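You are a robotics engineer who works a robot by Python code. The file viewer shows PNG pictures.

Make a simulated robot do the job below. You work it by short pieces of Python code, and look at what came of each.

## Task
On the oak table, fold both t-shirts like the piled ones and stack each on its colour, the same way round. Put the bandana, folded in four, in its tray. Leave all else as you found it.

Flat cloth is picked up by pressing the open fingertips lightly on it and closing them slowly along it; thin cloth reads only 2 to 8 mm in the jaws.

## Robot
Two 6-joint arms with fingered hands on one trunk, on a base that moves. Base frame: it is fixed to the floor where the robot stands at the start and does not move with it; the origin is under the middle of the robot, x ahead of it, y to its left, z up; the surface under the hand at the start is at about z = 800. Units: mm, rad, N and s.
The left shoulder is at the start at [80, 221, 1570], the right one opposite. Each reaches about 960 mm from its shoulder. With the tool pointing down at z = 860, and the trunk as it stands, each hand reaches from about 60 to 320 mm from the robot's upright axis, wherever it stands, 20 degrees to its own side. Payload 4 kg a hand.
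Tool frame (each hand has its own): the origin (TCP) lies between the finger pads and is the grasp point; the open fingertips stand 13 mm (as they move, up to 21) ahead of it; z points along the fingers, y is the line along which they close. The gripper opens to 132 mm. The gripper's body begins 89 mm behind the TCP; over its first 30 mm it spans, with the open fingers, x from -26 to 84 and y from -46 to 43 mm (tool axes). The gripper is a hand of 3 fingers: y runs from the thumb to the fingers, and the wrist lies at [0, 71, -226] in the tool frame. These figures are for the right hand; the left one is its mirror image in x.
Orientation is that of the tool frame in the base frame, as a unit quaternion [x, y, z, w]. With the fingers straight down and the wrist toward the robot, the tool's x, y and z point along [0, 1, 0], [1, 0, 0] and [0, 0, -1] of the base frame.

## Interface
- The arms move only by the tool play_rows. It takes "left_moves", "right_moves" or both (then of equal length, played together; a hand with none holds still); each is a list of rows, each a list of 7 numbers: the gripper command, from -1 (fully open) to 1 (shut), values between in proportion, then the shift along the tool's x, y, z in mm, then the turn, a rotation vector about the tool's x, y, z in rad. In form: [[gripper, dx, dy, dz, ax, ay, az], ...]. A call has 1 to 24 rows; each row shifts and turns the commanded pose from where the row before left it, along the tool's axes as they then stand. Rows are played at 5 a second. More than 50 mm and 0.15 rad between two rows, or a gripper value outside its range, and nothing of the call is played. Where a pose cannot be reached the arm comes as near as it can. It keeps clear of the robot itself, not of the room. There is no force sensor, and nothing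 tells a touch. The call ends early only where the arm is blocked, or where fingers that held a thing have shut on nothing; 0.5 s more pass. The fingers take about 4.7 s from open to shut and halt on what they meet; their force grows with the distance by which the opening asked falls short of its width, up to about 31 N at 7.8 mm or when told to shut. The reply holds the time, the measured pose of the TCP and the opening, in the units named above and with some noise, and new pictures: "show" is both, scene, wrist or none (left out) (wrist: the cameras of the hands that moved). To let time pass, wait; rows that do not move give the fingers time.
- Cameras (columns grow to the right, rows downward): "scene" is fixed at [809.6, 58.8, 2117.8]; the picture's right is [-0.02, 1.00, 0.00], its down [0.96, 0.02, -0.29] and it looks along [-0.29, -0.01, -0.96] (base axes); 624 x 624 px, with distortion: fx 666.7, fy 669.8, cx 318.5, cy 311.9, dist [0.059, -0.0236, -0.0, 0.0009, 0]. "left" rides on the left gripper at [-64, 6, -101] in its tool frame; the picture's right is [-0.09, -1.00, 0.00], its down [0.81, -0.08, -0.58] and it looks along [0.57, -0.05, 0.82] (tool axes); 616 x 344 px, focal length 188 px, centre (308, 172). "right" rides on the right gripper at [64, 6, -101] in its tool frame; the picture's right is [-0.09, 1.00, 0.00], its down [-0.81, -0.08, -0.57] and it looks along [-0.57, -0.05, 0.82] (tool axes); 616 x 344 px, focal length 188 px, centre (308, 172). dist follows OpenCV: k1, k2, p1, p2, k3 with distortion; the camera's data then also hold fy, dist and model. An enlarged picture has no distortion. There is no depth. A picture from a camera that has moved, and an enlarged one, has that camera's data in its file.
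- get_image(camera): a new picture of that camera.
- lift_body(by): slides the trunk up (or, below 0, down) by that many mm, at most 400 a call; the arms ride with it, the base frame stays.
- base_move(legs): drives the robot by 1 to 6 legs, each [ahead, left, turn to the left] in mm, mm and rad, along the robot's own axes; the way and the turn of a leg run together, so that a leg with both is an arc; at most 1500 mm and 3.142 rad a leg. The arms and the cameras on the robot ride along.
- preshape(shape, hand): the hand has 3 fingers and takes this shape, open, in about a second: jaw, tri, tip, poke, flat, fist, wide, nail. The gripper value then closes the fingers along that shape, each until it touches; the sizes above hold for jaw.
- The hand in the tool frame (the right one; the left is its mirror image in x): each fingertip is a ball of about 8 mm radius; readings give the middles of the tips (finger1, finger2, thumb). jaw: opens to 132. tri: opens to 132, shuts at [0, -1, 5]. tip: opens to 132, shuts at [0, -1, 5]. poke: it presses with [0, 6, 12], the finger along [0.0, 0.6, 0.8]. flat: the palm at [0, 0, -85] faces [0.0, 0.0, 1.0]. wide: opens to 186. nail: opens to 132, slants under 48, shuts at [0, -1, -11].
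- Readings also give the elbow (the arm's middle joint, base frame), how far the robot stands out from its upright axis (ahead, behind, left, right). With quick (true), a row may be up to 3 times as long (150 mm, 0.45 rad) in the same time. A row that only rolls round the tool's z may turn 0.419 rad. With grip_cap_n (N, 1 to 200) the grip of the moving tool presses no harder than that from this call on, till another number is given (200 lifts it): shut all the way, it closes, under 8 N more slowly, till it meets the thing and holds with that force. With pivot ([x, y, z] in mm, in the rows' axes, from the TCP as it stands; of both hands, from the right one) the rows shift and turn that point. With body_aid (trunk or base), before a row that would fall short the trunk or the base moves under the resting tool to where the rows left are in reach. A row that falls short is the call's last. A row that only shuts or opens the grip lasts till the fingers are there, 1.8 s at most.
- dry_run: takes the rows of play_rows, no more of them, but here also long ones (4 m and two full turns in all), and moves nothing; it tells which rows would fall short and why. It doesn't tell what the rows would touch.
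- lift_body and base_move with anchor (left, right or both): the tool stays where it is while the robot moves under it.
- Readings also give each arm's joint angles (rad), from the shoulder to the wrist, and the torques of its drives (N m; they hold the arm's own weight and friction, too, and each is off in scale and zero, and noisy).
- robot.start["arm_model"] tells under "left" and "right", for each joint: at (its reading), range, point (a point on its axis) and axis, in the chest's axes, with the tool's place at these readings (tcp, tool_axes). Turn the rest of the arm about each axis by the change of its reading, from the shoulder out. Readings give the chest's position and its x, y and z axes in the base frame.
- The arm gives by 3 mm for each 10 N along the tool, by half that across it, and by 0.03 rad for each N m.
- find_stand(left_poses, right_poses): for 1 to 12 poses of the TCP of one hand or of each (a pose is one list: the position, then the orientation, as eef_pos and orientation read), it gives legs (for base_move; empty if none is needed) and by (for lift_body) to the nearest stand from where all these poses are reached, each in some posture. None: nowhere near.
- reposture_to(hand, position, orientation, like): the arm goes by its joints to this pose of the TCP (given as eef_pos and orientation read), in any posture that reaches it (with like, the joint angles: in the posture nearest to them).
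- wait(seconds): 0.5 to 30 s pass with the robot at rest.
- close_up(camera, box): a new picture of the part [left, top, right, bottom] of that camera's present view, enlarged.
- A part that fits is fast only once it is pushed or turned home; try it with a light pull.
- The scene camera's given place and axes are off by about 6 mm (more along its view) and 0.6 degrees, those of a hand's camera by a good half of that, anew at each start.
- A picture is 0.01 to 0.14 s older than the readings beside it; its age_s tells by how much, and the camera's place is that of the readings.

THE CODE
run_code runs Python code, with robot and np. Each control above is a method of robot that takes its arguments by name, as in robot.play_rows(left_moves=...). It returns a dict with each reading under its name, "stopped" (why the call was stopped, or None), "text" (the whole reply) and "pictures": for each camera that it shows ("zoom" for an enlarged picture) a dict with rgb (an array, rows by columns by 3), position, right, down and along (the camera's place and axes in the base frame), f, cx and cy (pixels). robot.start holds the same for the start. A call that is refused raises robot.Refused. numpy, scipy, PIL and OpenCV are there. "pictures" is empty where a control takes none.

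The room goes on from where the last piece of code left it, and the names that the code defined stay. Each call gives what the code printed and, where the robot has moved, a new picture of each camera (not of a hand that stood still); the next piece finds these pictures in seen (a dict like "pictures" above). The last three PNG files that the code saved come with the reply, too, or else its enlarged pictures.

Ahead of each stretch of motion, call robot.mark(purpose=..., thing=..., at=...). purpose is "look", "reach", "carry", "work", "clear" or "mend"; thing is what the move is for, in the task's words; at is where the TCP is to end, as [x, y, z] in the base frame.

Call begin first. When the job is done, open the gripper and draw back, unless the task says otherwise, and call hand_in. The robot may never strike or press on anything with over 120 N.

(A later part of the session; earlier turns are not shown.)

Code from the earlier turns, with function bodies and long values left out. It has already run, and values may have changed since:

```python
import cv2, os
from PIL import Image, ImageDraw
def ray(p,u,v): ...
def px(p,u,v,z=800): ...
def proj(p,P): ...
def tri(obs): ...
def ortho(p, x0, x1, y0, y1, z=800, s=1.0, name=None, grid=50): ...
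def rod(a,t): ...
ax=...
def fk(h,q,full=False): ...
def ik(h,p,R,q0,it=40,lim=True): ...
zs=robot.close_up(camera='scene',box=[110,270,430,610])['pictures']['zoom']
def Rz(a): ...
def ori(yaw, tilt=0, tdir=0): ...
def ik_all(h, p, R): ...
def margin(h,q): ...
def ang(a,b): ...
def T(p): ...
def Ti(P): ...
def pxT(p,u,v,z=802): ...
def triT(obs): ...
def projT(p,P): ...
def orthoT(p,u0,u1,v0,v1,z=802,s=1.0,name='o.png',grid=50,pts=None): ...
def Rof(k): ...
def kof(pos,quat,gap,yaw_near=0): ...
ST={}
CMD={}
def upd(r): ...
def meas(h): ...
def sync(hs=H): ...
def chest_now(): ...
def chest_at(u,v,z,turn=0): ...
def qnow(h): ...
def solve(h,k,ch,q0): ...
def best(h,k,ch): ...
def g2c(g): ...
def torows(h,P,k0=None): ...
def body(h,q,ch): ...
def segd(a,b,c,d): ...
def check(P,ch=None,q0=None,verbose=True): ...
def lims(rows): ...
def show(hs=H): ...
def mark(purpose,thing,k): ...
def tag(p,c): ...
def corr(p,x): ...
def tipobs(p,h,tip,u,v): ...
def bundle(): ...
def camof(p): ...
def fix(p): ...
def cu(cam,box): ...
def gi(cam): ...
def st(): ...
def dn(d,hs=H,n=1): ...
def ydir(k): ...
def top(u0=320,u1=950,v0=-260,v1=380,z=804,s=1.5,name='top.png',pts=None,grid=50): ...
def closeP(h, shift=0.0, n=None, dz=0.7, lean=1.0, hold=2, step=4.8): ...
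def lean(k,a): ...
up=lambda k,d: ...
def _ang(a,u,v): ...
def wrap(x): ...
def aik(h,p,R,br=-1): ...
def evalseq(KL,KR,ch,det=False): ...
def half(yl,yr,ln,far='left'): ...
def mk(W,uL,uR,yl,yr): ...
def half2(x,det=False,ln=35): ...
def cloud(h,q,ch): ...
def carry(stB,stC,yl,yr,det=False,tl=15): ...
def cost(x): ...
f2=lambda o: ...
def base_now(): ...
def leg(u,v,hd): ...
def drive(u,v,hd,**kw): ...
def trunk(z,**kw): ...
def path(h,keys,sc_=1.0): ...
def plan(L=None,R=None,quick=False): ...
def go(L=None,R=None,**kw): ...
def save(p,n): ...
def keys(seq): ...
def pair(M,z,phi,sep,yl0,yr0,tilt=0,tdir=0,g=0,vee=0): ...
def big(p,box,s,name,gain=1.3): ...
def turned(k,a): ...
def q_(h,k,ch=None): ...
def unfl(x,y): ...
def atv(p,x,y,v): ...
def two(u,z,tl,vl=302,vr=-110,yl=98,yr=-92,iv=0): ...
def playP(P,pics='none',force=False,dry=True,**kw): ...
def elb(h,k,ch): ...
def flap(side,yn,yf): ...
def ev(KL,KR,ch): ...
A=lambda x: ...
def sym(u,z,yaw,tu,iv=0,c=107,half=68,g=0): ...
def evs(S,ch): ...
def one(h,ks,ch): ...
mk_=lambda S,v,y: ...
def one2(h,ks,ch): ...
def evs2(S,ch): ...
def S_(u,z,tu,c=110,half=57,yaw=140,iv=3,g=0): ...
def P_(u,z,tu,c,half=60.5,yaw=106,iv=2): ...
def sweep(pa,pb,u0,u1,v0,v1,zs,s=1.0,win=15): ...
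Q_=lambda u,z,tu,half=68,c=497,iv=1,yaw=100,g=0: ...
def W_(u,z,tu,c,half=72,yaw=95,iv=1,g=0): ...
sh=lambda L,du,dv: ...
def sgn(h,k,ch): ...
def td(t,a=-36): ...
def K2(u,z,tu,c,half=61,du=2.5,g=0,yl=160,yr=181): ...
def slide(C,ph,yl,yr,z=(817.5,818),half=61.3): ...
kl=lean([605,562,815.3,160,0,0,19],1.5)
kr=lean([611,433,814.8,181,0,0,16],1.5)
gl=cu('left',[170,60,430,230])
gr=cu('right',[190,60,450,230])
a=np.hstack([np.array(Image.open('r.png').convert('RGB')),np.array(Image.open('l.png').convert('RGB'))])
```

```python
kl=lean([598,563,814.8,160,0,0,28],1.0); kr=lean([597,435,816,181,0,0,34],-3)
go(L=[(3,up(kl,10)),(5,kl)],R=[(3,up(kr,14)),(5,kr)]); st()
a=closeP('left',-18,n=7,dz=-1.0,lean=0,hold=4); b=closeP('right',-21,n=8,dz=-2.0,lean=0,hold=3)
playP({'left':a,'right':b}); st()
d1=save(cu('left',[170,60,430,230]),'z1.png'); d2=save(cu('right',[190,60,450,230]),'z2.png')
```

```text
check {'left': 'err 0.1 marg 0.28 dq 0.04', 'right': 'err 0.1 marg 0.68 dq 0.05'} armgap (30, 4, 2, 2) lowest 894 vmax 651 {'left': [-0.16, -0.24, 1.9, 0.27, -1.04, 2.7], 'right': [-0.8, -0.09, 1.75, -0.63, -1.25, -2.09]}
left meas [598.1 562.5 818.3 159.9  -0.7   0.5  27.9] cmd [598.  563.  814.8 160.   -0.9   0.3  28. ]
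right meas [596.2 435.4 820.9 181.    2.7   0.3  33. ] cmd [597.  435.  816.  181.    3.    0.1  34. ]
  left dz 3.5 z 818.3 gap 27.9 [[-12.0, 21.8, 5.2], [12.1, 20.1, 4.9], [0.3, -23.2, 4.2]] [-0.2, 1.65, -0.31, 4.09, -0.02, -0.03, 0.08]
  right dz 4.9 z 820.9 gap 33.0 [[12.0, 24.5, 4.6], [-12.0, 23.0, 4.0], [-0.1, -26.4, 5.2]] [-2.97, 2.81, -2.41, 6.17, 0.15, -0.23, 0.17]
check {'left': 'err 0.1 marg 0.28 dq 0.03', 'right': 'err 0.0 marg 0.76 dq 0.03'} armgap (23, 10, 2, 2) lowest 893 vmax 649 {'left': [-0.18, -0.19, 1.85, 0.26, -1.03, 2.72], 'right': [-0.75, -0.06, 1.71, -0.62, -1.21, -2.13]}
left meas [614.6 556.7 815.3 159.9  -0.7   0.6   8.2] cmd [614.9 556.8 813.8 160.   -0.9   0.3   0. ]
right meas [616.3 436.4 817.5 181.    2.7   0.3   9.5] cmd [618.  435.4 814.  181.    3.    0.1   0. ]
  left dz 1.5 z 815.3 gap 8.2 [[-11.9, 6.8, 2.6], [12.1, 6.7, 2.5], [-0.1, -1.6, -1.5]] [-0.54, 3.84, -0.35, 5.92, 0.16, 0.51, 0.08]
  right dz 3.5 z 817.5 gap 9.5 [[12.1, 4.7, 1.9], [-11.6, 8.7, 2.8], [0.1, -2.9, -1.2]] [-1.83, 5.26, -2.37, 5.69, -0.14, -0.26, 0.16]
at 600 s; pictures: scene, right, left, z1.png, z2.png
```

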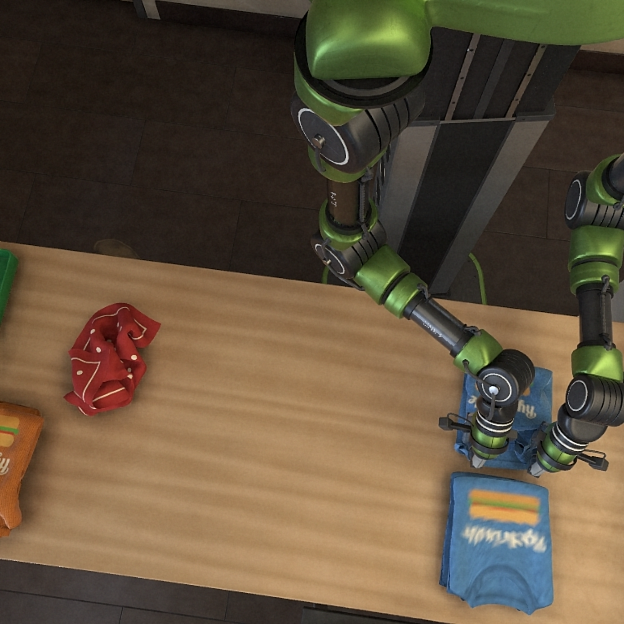

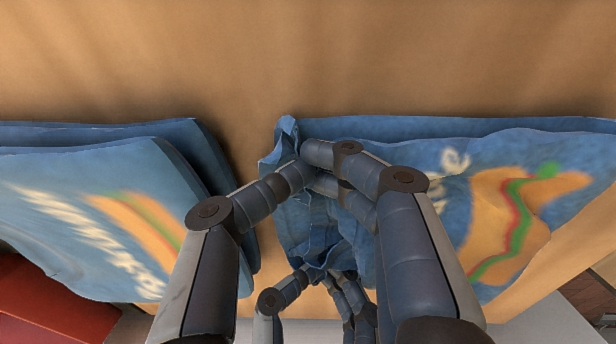

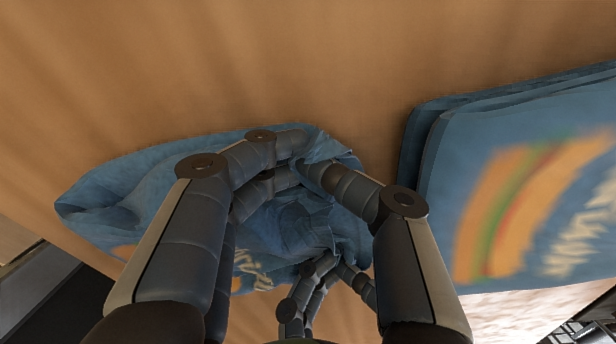

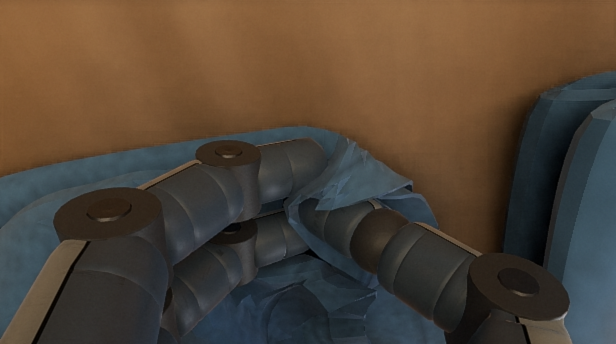

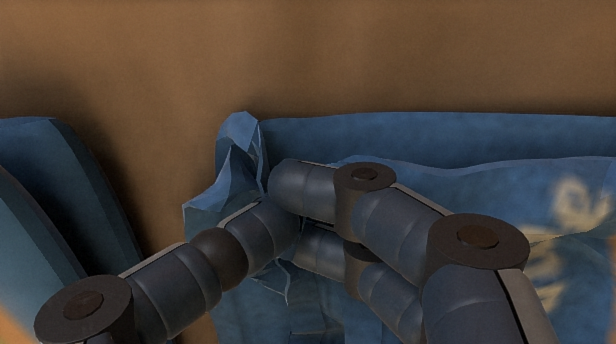

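```python
mark('carry','blue t-shirt',[856,497,862])
go(L=[(7,[608,559,878,160,0,0,0])],R=[(7,[611,434,878,181,0,0,0])]); print(ST['left_finger_gap'],ST['right_finger_gap'])
d1=save(cu('left',[90,60,450,290]),'z1.png'); d2=save(cu('right',[190,50,580,290]),'z2.png'); d3=save(cu('scene',[440,360,580,490]),'z3.png')
```

```text
check {'left': 'err 0.1 marg 0.24 dq 0.03', 'right': 'err 0.0 marg 0.60 dq 0.03'} armgap (23, 0, 2, 2) lowest 902 vmax 647 {'left': [-0.17, -0.2, 2.05, 0.25, -1.2, 2.76], 'right': [-0.74, -0.04, 1.89, -0.54, -1.4, -2.26]}
left meas [608.2 559.2 878.2 160.   -0.1   0.1   7.1] cmd [608. 559. 878. 160.   0.   0.   0.]
right meas [610.7 434.  877.6 181.    0.1  -0.1   7.5] cmd [611. 434. 878. 181.   0.   0.   0.]
7.1 7.5
at 603 s; pictures: scene, right, left, z1.png, z2.png, z3.png
```

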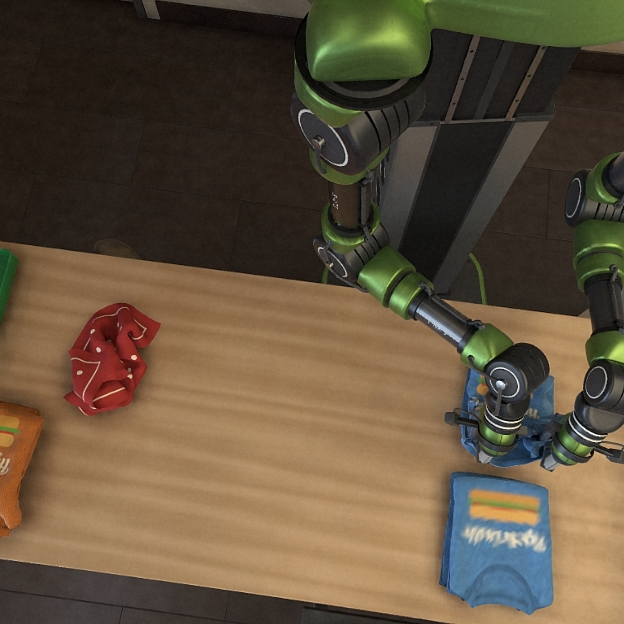

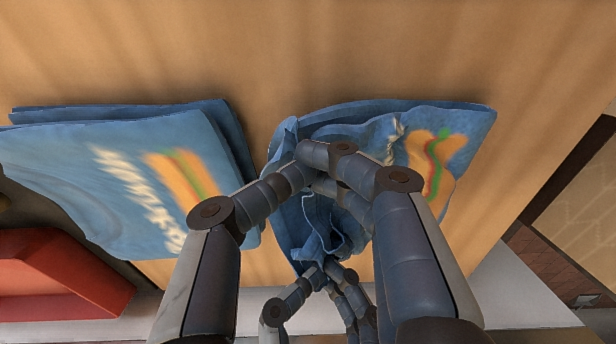

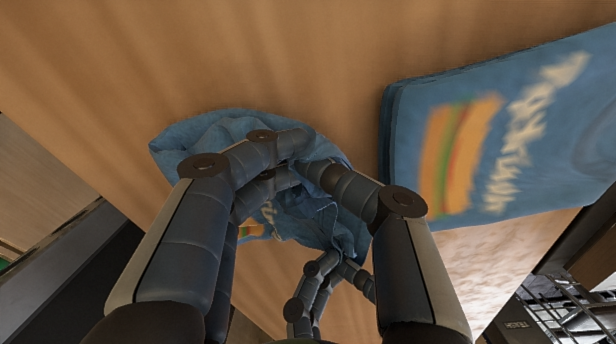

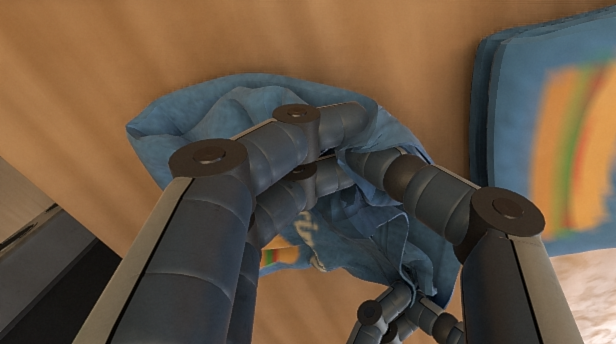

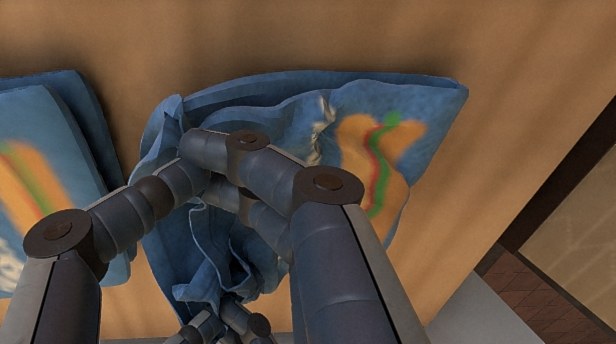

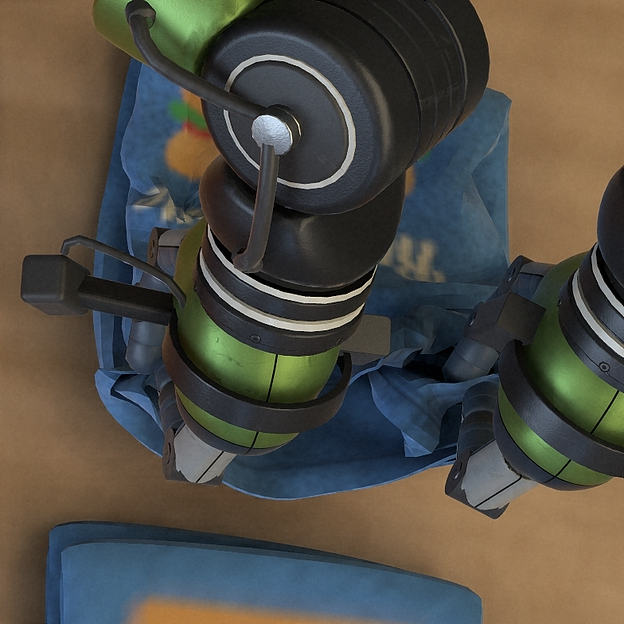

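```python
for z in (815,825,835,845,855):
    print(z,'scene',[np.round(pxT(d3,x,y,z)[:2]).tolist() for x,y in ((100,405),(150,457),(290,499),(400,483))],'R',[np.round(pxT(d2,x,y,z)[:2]).tolist() for x,y in ((145,135),(133,185),(145,245),(165,315))],'L',[np.round(pxT(d1,x,y,z)[:2]).tolist() for x,y in ((440,170),(462,265),(448,305))])
```

```text
815 scene [[623.0, 420.0], [641.0, 443.0], [650.0, 503.0], [637.0, 548.0]] R [[646.0, 445.0], [663.0, 486.0], [666.0, 554.0], [666.0, 675.0]] L [[647.0, 492.0], [655.0, 376.0], [636.0, 308.0]]
825 scene [[624.0, 418.0], [642.0, 441.0], [651.0, 500.0], [638.0, 545.0]] R [[643.0, 440.0], [659.0, 479.0], [663.0, 542.0], [662.0, 656.0]] L [[646.0, 500.0], [653.0, 391.0], [636.0, 327.0]]
835 scene [[625.0, 416.0], [644.0, 438.0], [653.0, 497.0], [640.0, 542.0]] R [[641.0, 436.0], [656.0, 471.0], [659.0, 531.0], [658.0, 637.0]] L [[644.0, 507.0], [652.0, 406.0], [635.0, 346.0]]
845 scene [[627.0, 414.0], [645.0, 436.0], [654.0, 495.0], [641.0, 539.0]] R [[638.0, 431.0], [652.0, 464.0], [655.0, 519.0], [655.0, 618.0]] L [[643.0, 515.0], [650.0, 421.0], [634.0, 365.0]]
855 scene [[628.0, 412.0], [646.0, 434.0], [655.0, 492.0], [642.0, 536.0]] R [[636.0, 426.0], [649.0, 457.0], [651.0, 508.0], [651.0, 599.0]] L [[642.0, 523.0], [648.0, 435.0], [634.0, 384.0]]
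at 603 s; pictures: none, as the robot has not moved
```

```python
def K3(u,z,tu=0,c=496.5,half=62.5,g=0,yl=160,yr=181,du=-1.5): return K2(u,z,tu,c,half,du,g,yl,yr)
seq=[(3,K3(622,900)),(9,K3(700,905)),(15,K3(780,893)),(20,K3(826,874)),(23,K3(838,866))]
go(*keys(seq)); print(ST['left_finger_gap'],ST['right_finger_gap'])
t=top(630,950,360,640,855,2.6); d1=save(cu('left',[60,60,450,290]),'z1.png'); d2=save(cu('right',[190,50,600,290]),'z2.png')
```

```text
check {'left': 'err 0.1 marg 0.22 dq 0.05', 'right': 'err 0.1 marg 0.49 dq 0.04'} armgap (26, 0, 2, 2) lowest 945 vmax 647 {'left': [-0.18, 0.41, 1.27, 0.27, -1.03, 2.72], 'right': [-0.39, 0.42, 1.26, -0.39, -1.09, -2.5]}
left meas [836.3 558.8 866.7 159.9   0.3   0.1   6.5] cmd [836.5 559.  866.  160.    0.    0.    0. ]
right meas [839.3 434.  866.7 181.    0.   -0.2   5.4] cmd [839.5 434.  866.  181.    0.    0.    0. ]
6.5 5.4
at 610 s; pictures: scene, right, left, top.png, z1.png, z2.png
```

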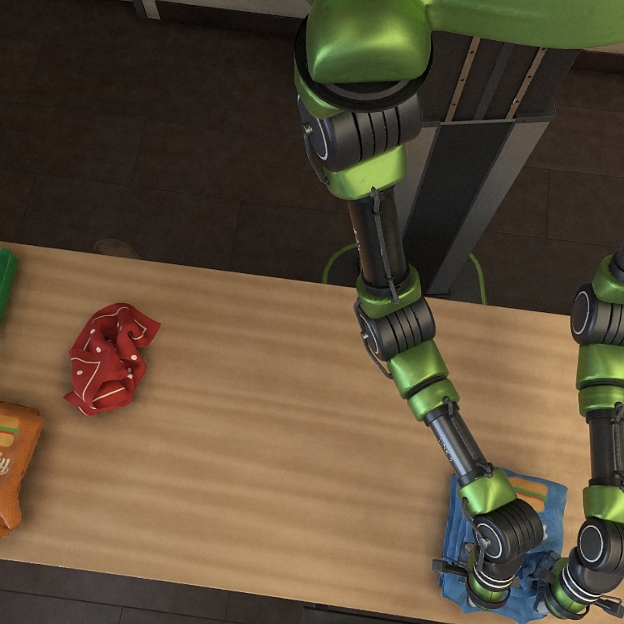

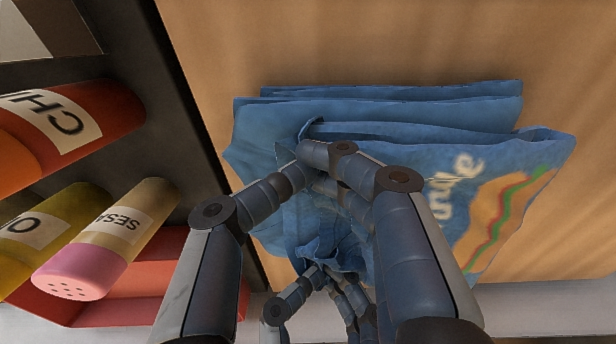

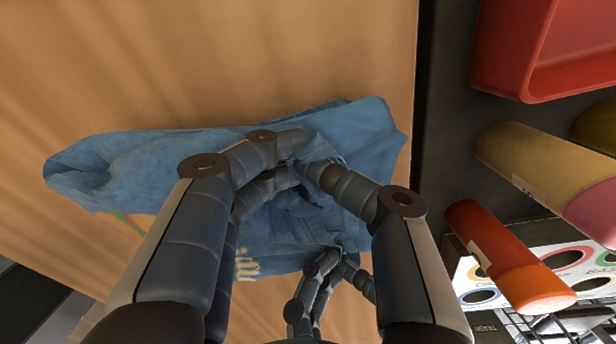

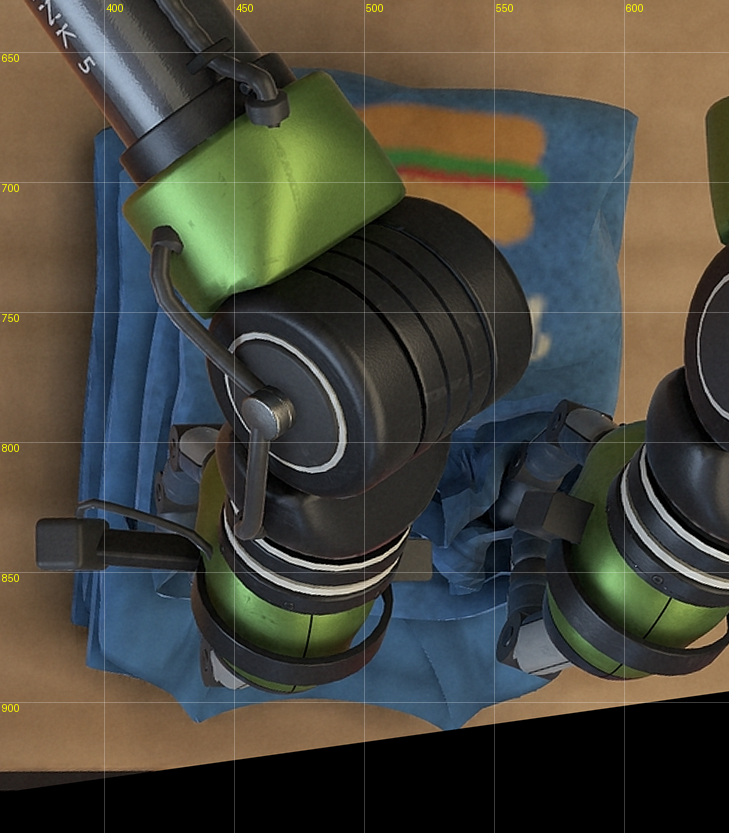

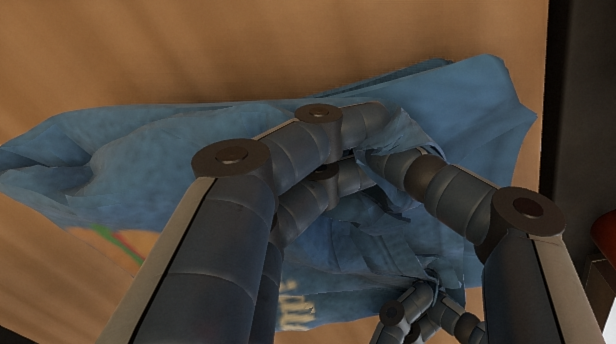

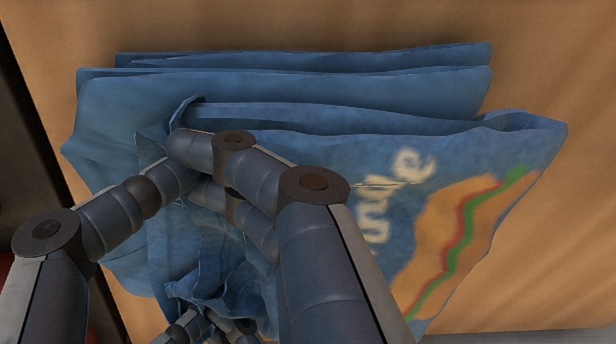

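```python
show(); print(base_now(), ST['chest position'])
p=top(620,960,340,680,z=855,s=2.5,name='top.png')
pl=save(gi('left'),'l.png'); pr=save(gi('right'),'r.png')
```

```text
left meas [836.3 558.8 866.7 159.9   0.3   0.1   6.5] cmd [836.5 559.  866.  160.    0.    0.    0. ]
right meas [839.3 434.  866.7 181.    0.   -0.2   5.4] cmd [839.5 434.  866.  181.    0.    0.    0. ]
(np.float64(209.11107107624647), np.float64(344.316496777812), np.float64(10.381521447863433)) [249.8, 319.2, 1420.5]
at 610 s; pictures: top.png, l.png, r.png
```

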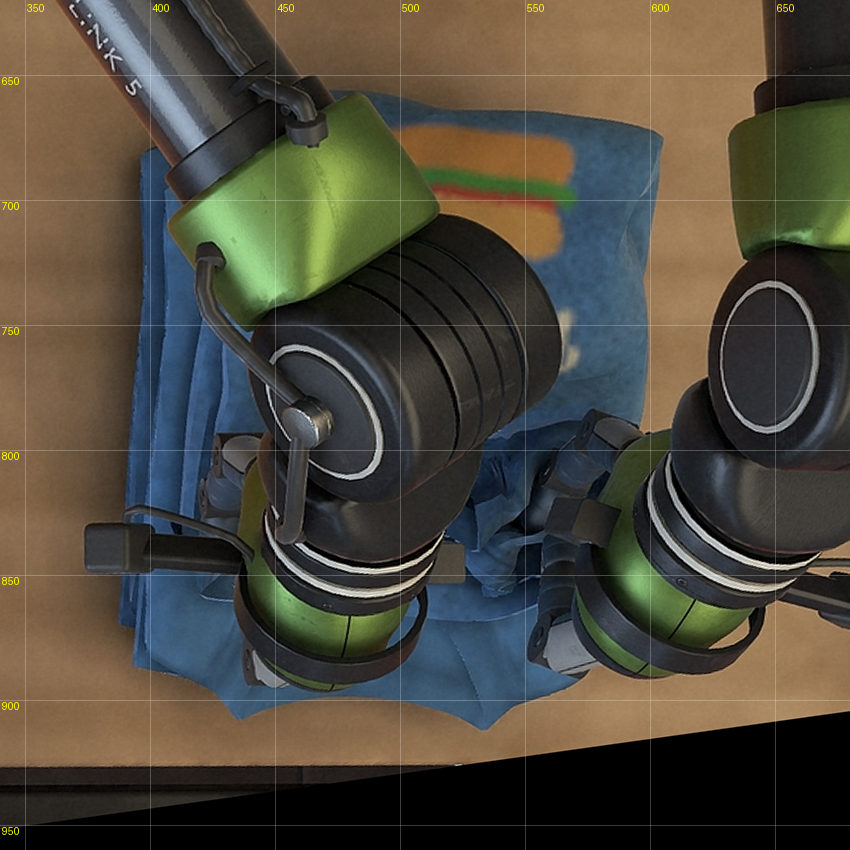

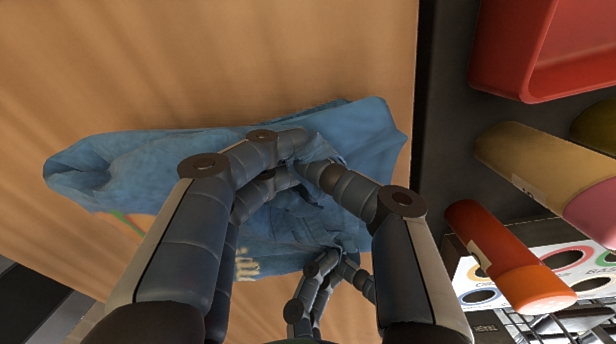

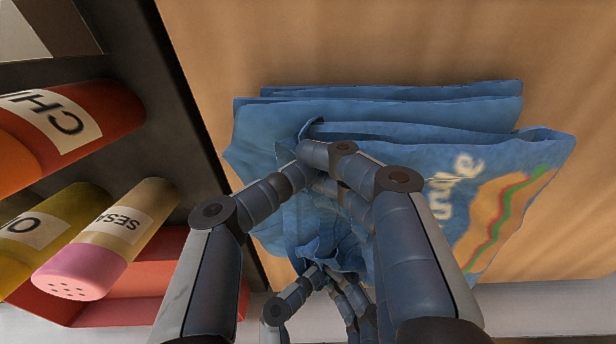

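```python
kl=np.array([849,558,868,160,0,0,0.]); kr=np.array([866,434,868,181,0,0,0.])
mark('carry','blue t-shirt',kl)
go(L=[(2,up((CMD['left']+kl)/2,5)),(5,kl)],R=[(2,up((CMD['right']+kr)/2,5)),(5,kr)])
p=top(620,960,340,680,z=860,s=2.5,name='top.png')
pl=save(gi('left'),'l.png'); pr=save(gi('right'),'r.png')
```

```text
check {'left': 'err 0.0 marg 0.28 dq 0.04', 'right': 'err 0.1 marg 0.48 dq 0.04'} armgap (26, 0, 2, 2) lowest 947 vmax 647 {'left': [-0.18, 0.44, 1.23, 0.27, -1.02, 2.72], 'right': [-0.37, 0.48, 1.16, -0.39, -1.05, -2.52]}
left meas [849.2 558.2 868.2 159.9   0.1   0.1   6.5] cmd [849. 558. 868. 160.   0.   0.   0.]
right meas [866.1 434.5 868.5 181.    0.   -0.2   4.4] cmd [866. 434. 868. 181.   0.   0.   0.]
at 612 s; pictures: scene, right, left, top.png, l.png, r.png
```

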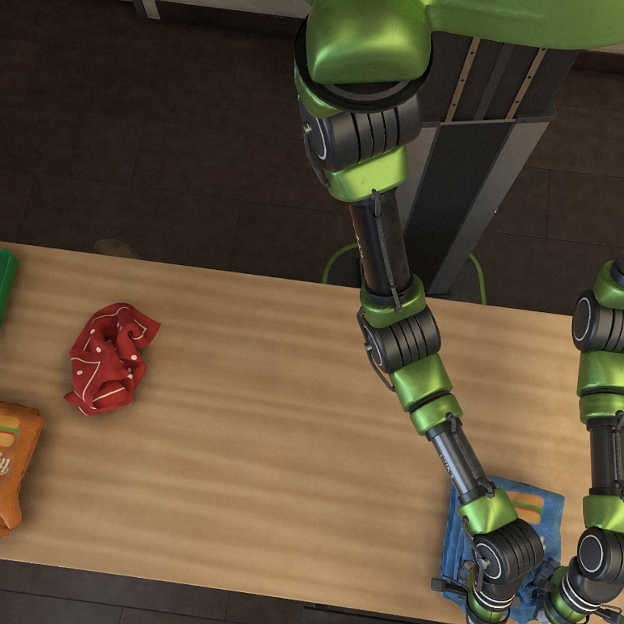

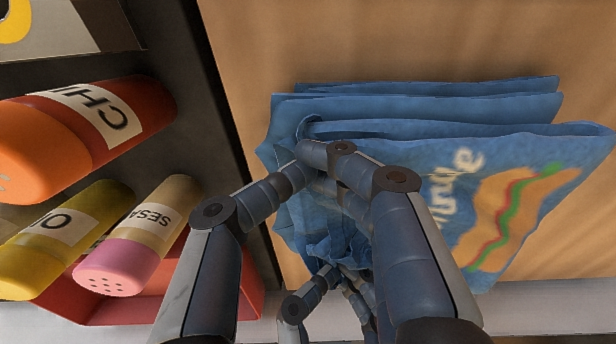

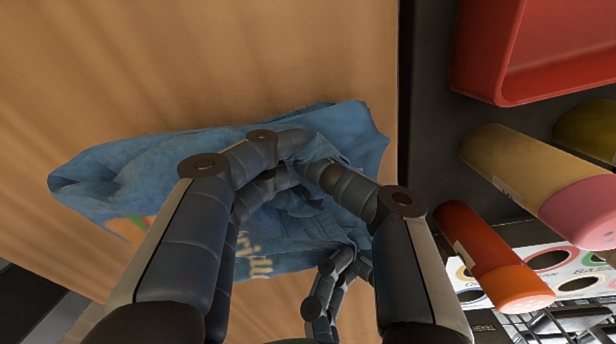

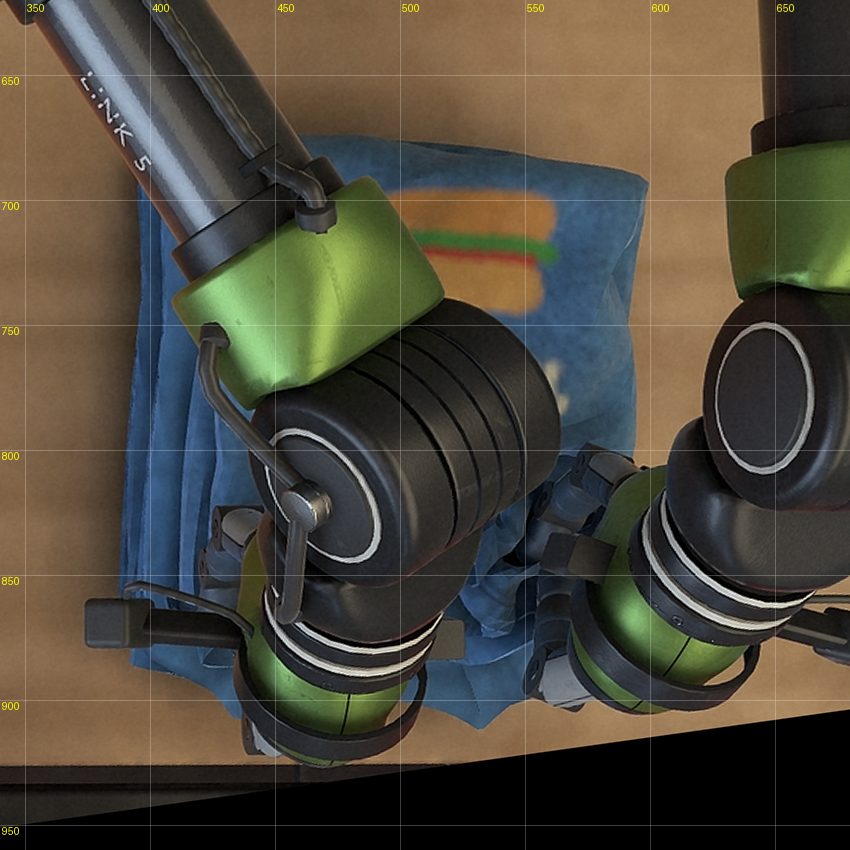

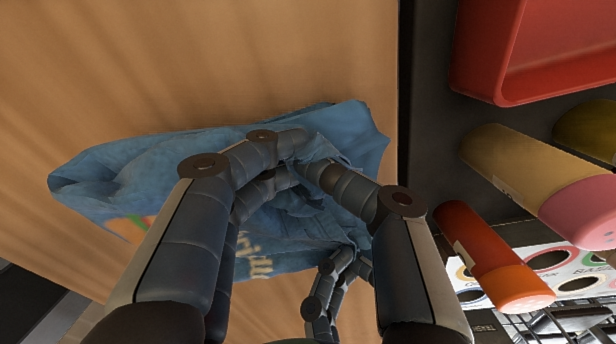

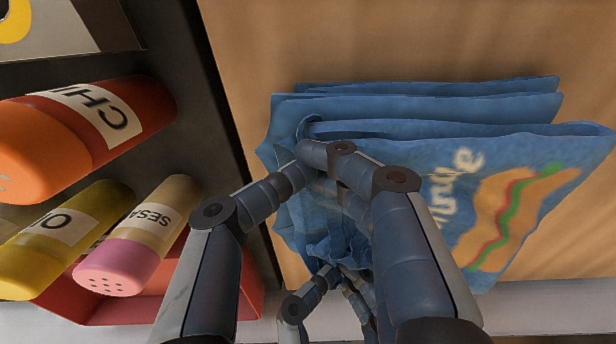

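```python
kl=CMD['left'].copy(); kr=CMD['right'].copy()
def gz(k,z,g,du=0,dv=0): 
    k=k.copy(); k[2]=z; k[6]=g; k[0]+=du; k[1]+=dv; return k
L=[(2,gz(kl,863,0)),(5,gz(kl,863,18)),(8,gz(kl,865,32)),(11,gz(kl,890,36)),(16,gz(kl,960,36,-25,35))]
R=[(2,gz(kr,863,0)),(5,gz(kr,863,18)),(8,gz(kr,865,32)),(11,gz(kr,890,36)),(16,gz(kr,960,36,-40,-60))]
P=plan(L,R); check(P)
mark('clear','blue t-shirt',L[-1][1])
playP(P)
p=top(620,960,340,680,z=862,s=2.5,name='top.png')
pl=save(gi('left'),'l.png'); pr=save(gi('right'),'r.png')
```

```text
check {'left': 'err 0.0 marg 0.26 dq 0.06', 'right': 'err 0.0 marg 0.30 dq 0.11'} armgap (26, 0, 2, 2) lowest 942 vmax 681 {'left': [-0.11, 0.41, 1.55, 0.28, -1.32, 2.73], 'right': [-0.3, 0.34, 1.66, -0.3, -1.36, -2.7]}
check {'left': 'err 0.0 marg 0.26 dq 0.06', 'right': 'err 0.0 marg 0.30 dq 0.11'} armgap (26, 0, 2, 2) lowest 942 vmax 681 {'left': [-0.11, 0.41, 1.55, 0.28, -1.32, 2.73], 'right': [-0.3, 0.34, 1.66, -0.3, -1.36, -2.7]}
left meas [824.4 593.  959.9 159.9   0.3   0.1  35.7] cmd [824. 593. 960. 160.   0.   0.  36.]
right meas [825.9 374.1 959.9 181.    0.1  -0.1  34.7] cmd [826. 374. 960. 181.   0.   0.  36.]
at 617 s; pictures: scene, right, left, top.png, l.png, r.png
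```

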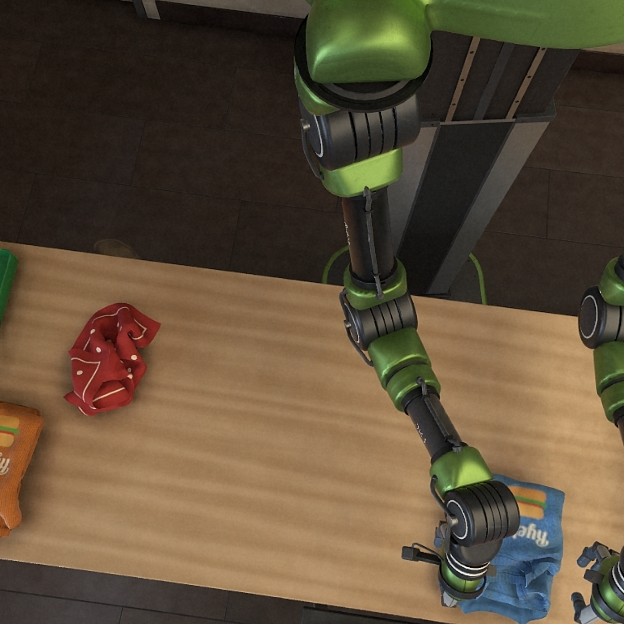

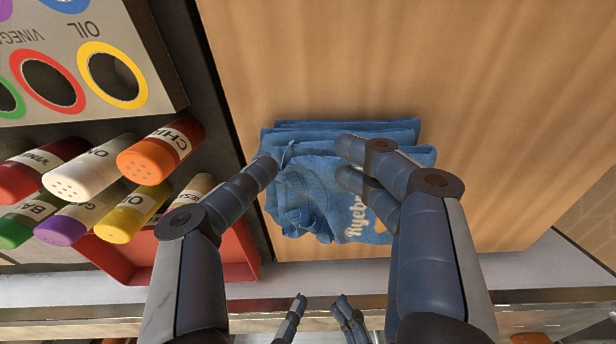

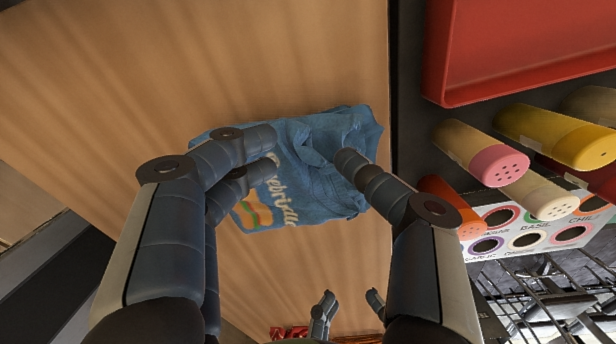

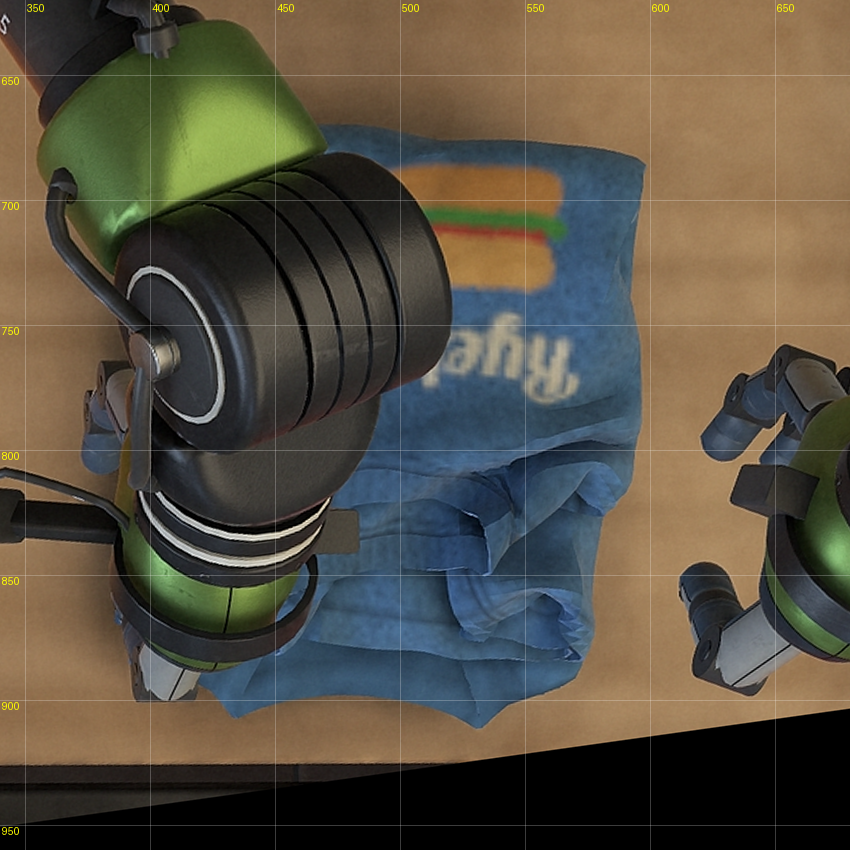

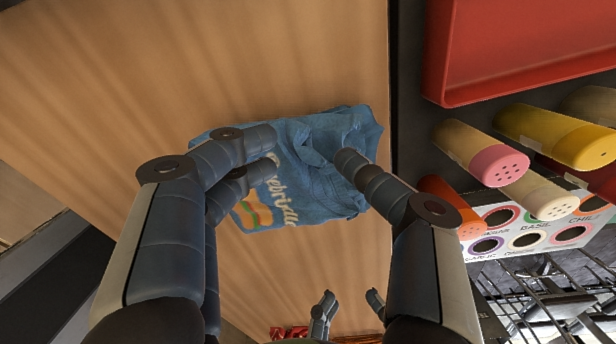

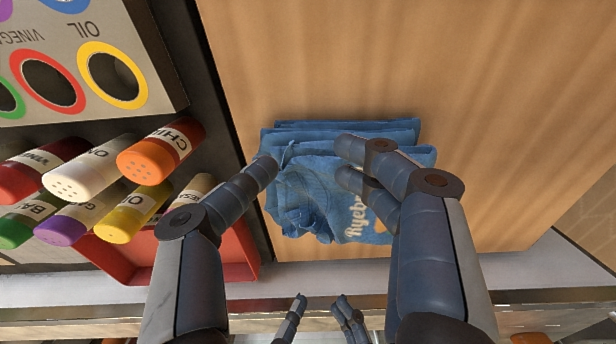

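```python
a=save(cu('left',[260,90,400,240]),'a.png')
b=save(cu('right',[245,110,385,255]),'b.png')
c=top(770,930,440,620,z=865,s=5,name='top.png',grid=20)
PA,PB,PC=a,b,c
```

```text
at 617 s; pictures: a.png, b.png, top.png
```

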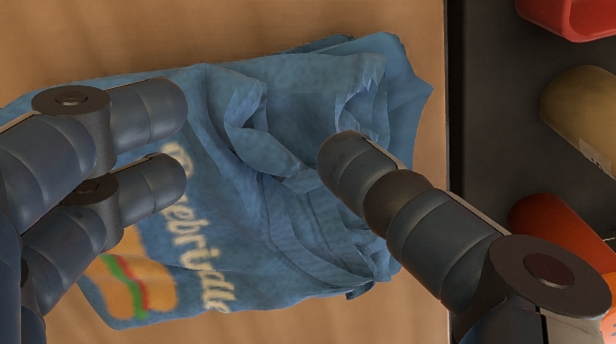

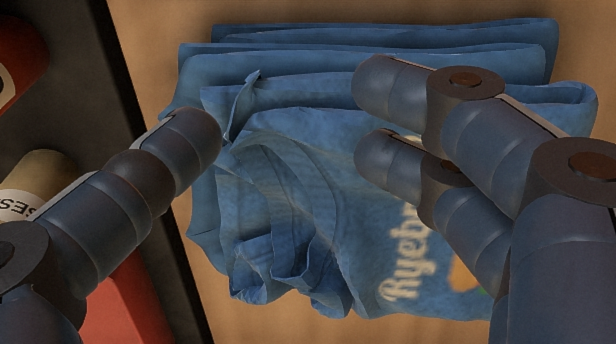

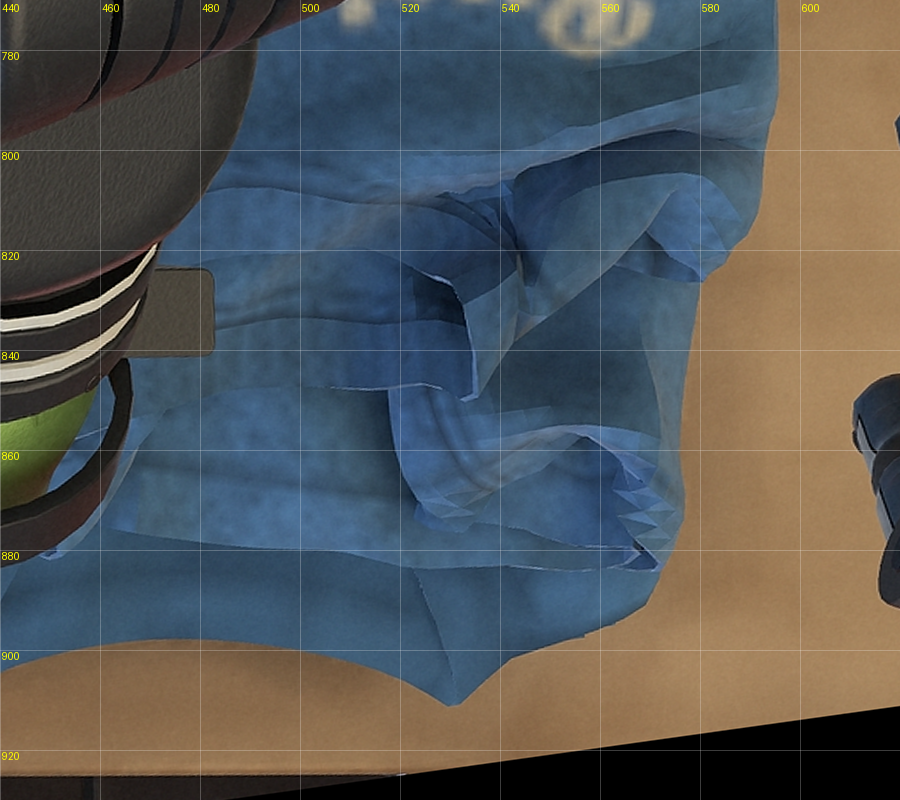

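```python
import matplotlib
matplotlib.use('Agg')
import matplotlib.pyplot as plt
zs=np.arange(836,905,1.0)
fig,ax=plt.subplots(1,3,figsize=(18,7))
for a_,(p1,p2,t) in zip(ax,[(PA,PC,'left-scene'),(PB,PC,'right-scene'),(PA,PB,'l-r')]):
    Z,S,U,V=sweep(p1,p2,770,920,420,610,zs,s=1.0,win=9)
    im=a_.imshow(np.where(S>0.45,Z,np.nan),extent=[420,610,920,770],cmap='turbo',vmin=840,vmax=895); a_.set_title(t); a_.grid(alpha=.3)
plt.colorbar(im); plt.tight_layout(); plt.savefig('z.png',dpi=70)
orthoT(PA,770,930,420,620,865,4,'oa.png',20); orthoT(PB,770,930,420,620,865,4,'ob.png',20)
```

```text
Traceback (most recent call last):
  File "code214", line 1, in <module>
    import matplotlib
ModuleNotFoundError: No module named 'matplotlib'
at 617 s; pictures: none, as the robot has not moved
```

```python
def zmap(p1,p2,u0,u1,v0,v1,z0,z1,name,win=9,th=0.45,s=4,step=20):
    Z,S,U,V=sweep(p1,p2,u0,u1,v0,v1,np.arange(z0,z1,1.0),s=1.0,win=win)
    im=cv2.applyColorMap(np.uint8(255*(Z-z0)/(z1-z0)),cv2.COLORMAP_TURBO)[:,:,::-1].copy(); im[S<th]=0
    I=Image.fromarray(im).resize((im.shape[1]*s,im.shape[0]*s),0); d=ImageDraw.Draw(I)
    for u in range(int(np.ceil(u0/step))*step,u1,step):
        d.text((0,(u-u0)*s),str(u),fill=(255,255,0))
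        for v in range(int(np.ceil(v0/step))*step,v1,step):
            if S[u-u0,v-v0]>th: d.text(((v-v0)*s,(u-u0)*s),'%d'%Z[u-u0,v-v0],fill=(255,255,255))
    for v in range(int(np.ceil(v0/step))*step,v1,step): d.text(((v-v0)*s,0),str(v),fill=(255,255,0))
    I.save(name); return Z,S
zmap(PB,PC,770,930,420,620,836,905,'z1.png',step=10)
orthoT(PA,770,930,420,620,865,4,'oa.png',20); orthoT(PB,770,930,420,620,865,4,'ob.png',20)
```

```text
at 617 s; pictures: z1.png, oa.png, ob.png
```

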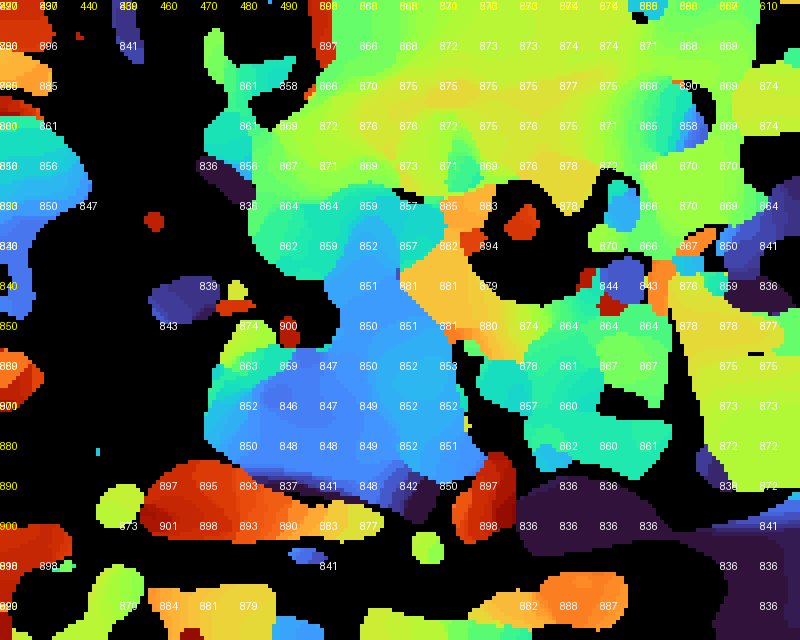

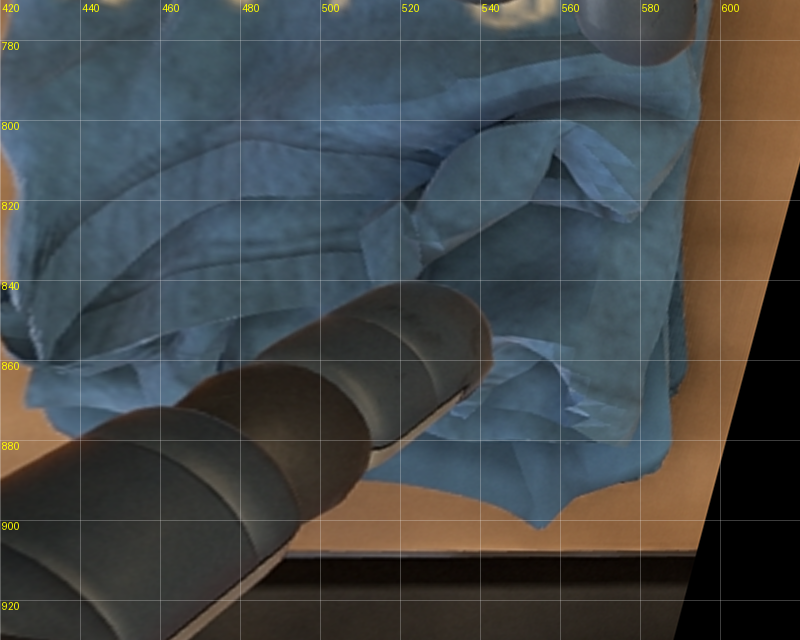

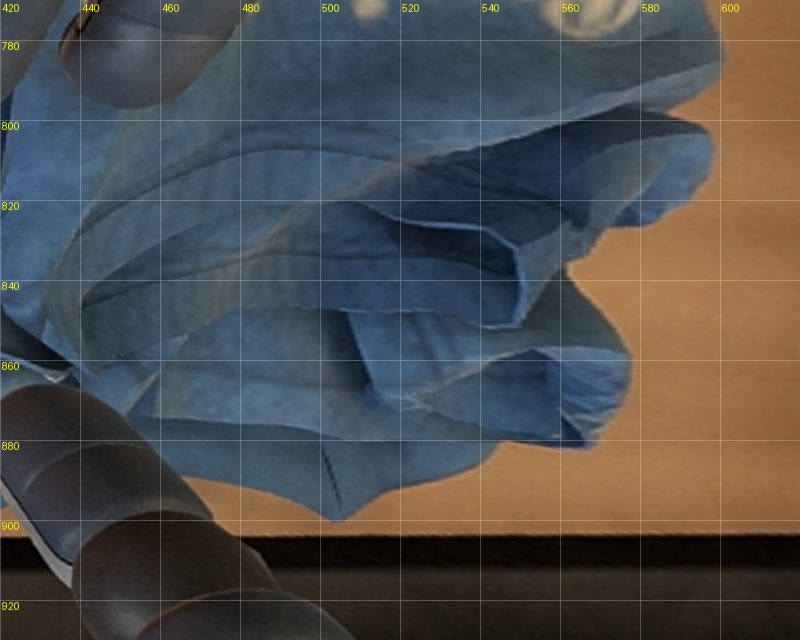

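```python
b2=save(cu('right',[262,128,342,188]),'b.png')
b3=save(cu('right',[262,175,362,245]),'c.png')
a2=save(cu('left',[280,100,380,170]),'a.png')
```

```text
at 617 s; pictures: b.png, c.png, a.png
```

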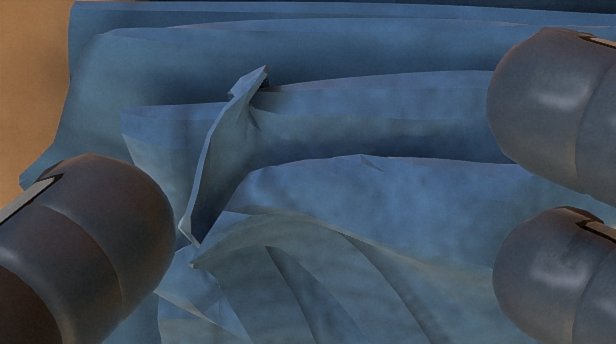

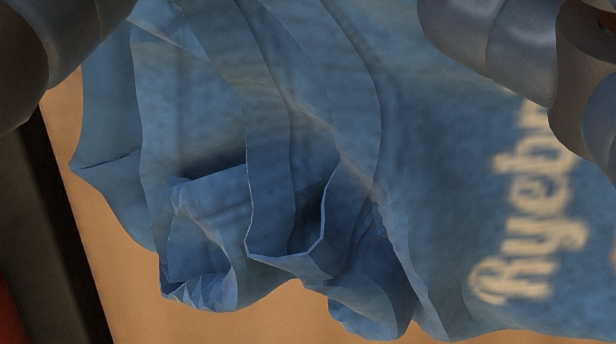

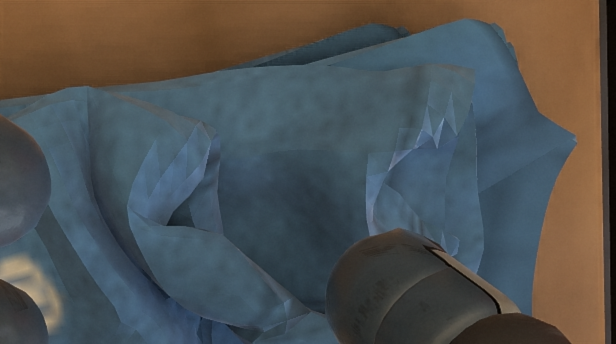

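```python
ch=chest_now()
for kr in ([722,505,864,181,20,0,0],[715,520,864,181,25,5,0],[715,500,864,170,25,0,0],[712,530,866,181,32,10,0],[712,530,866,160,32,10,0]):
    for KL in ([[838,562,859,160,0,0,0],[880,560,859,160,0,0,0]],[[838,562,859,120,0,0,0],[880,560,859,120,0,0,0]],[[818,556,877,60,0,0,30],[870,575,880,50,10,0,0]],[[818,556,877,70,0,0,30],[870,575,880,70,0,0,0]],[[818,556,877,55,0,-10,30],[870,575,880,40,10,-10,0]]):
        print(kr,KL[0][3:6],np.round(ev([np.array(k,float) for k in KL],[np.array(kr,float)]*2,ch),2))
print(ST['left_fingertips'],ST['left_finger_gap'])
```

```text
[722, 505, 864, 181, 20, 0, 0] [160, 0, 0] [  0.3 -22.8  97.9]
[722, 505, 864, 181, 20, 0, 0] [120, 0, 0] [ 0.3  4.2 97.9]
[722, 505, 864, 181, 20, 0, 0] [60, 0, 0] [ 0.1 27.2 97.9]
[722, 505, 864, 181, 20, 0, 0] [70, 0, 0] [  -0.5   21.1 -999. ]
[722, 505, 864, 181, 20, 0, 0] [55, 0, -10] [  -0.5   48.7 -999. ]
[715, 520, 864, 181, 25, 5, 0] [160, 0, 0] [  0.3 -11.9  88.6]
[715, 520, 864, 181, 25, 5, 0] [120, 0, 0] [ 0.3 12.  88.6]
[715, 520, 864, 181, 25, 5, 0] [60, 0, 0] [ 0.1 39.  88.6]
[715, 520, 864, 181, 25, 5, 0] [70, 0, 0] [  -0.5   32.6 -999. ]
[715, 520, 864, 181, 25, 5, 0] [55, 0, -10] [  -0.5   61.3 -999. ]
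[715, 500, 864, 170, 25, 0, 0] [160, 0, 0] [  0.3 -22.   91.5]
[715, 500, 864, 170, 25, 0, 0] [120, 0, 0] [ 0.3  2.  91.5]
[715, 500, 864, 170, 25, 0, 0] [60, 0, 0] [ 0.1 30.8 91.5]
[715, 500, 864, 170, 25, 0, 0] [70, 0, 0] [  -0.5   24.  -999. ]
[715, 500, 864, 170, 25, 0, 0] [55, 0, -10] [  -0.5   53.2 -999. ]
[712, 530, 866, 181, 32, 10, 0] [160, 0, 0] [ 0.3  3.6 81.1]
[712, 530, 866, 181, 32, 10, 0] [120, 0, 0] [ 0.3 30.9 81.1]
[712, 530, 866, 181, 32, 10, 0] [60, 0, 0] [ 0.1 57.5 81.1]
[712, 530, 866, 181, 32, 10, 0] [70, 0, 0] [  -0.5   50.6 -999. ]
[712, 530, 866, 181, 32, 10, 0] [55, 0, -10] [  -0.5   79.5 -999. ]
[712, 530, 866, 160, 32, 10, 0] [160, 0, 0] [  0.3 -18.6  86.1]
[712, 530, 866, 160, 32, 10, 0] [120, 0, 0] [ 0.3  8.8 86.1]
[712, 530, 866, 160, 32, 10, 0] [60, 0, 0] [ 0.1 39.3 86.1]
[712, 530, 866, 160, 32, 10, 0] [70, 0, 0] [  -0.5   31.9 -999. ]
[712, 530, 866, 160, 32, 10, 0] [55, 0, -10] [  -0.5   60.4 -999. ]
[[-12.5, 25.8, 5.7], [11.5, 26.2, 5.0], [0.4, -27.3, 4.0]] 35.7
at 617 s; pictures: none, as the robot has not moved
```

```python
ka=np.array([706,514,863,181,32,8,0.])
kb=np.array([836,566,860,100,6,0,0.])
R=[(5,np.array([740,450,930,181,20,4,0.])),(9,up(ka,28)),(13,up(ka,3)),(15,ka)]
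L=[(5,np.array([834,585,945,125,4,0,5.])),(9,up(kb,60)),(13,up(kb,42)),(15,up(kb,40))]
P=plan(L,R); ok,q,g=check(P)
if ok and g>10:
    mark('reach','blue t-shirt',ka); playP(P); st()
    pl=save(cu('left',[208,100,408,260]),'a.png'); pr=save(gi('right'),'b.png')
```

```text
check {'left': 'err 0.0 marg 0.41 dq 0.14', 'right': 'err 0.1 marg 0.37 dq 0.15'} armgap (31, 8, 1, 2) lowest 919 vmax 705 {'left': [-0.08, 0.51, 1.21, 0.71, -1.56, 1.65], 'right': [-0.85, 0.04, 1.54, -1.19, -0.99, -1.67]}
check {'left': 'err 0.0 marg 0.41 dq 0.14', 'right': 'err 0.1 marg 0.37 dq 0.15'} armgap (31, 8, 1, 2) lowest 919 vmax 705 {'left': [-0.08, 0.51, 1.21, 0.71, -1.56, 1.65], 'right': [-0.85, 0.04, 1.54, -1.19, -0.99, -1.67]}
left meas [836.4 566.2 900.6  99.9   5.9   0.2   0. ] cmd [836. 566. 900. 100.   6.   0.   0.]
right meas [705.3 514.2 863.5 181.2  32.1   8.3   0. ] cmd [706. 514. 863. 181.  32.   8.   0.]
  left dz 0.6 z 900.6 gap 0.0 [[-11.6, 4.2, 4.6], [11.8, 4.0, 5.2], [-0.3, -3.5, 3.4]] [0.15, 17.55, -0.34, 6.72, 0.52, 0.09, 0.06]
  right dz 0.5 z 863.5 gap 0.0 [[12.0, -0.5, 1.8], [-12.1, -0.4, 1.5], [0.7, 0.3, -1.0]] [-2.38, 8.93, -1.79, 8.82, -0.44, -0.43, 0.0]
at 620 s; pictures: scene, right, left, a.png, b.png
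```

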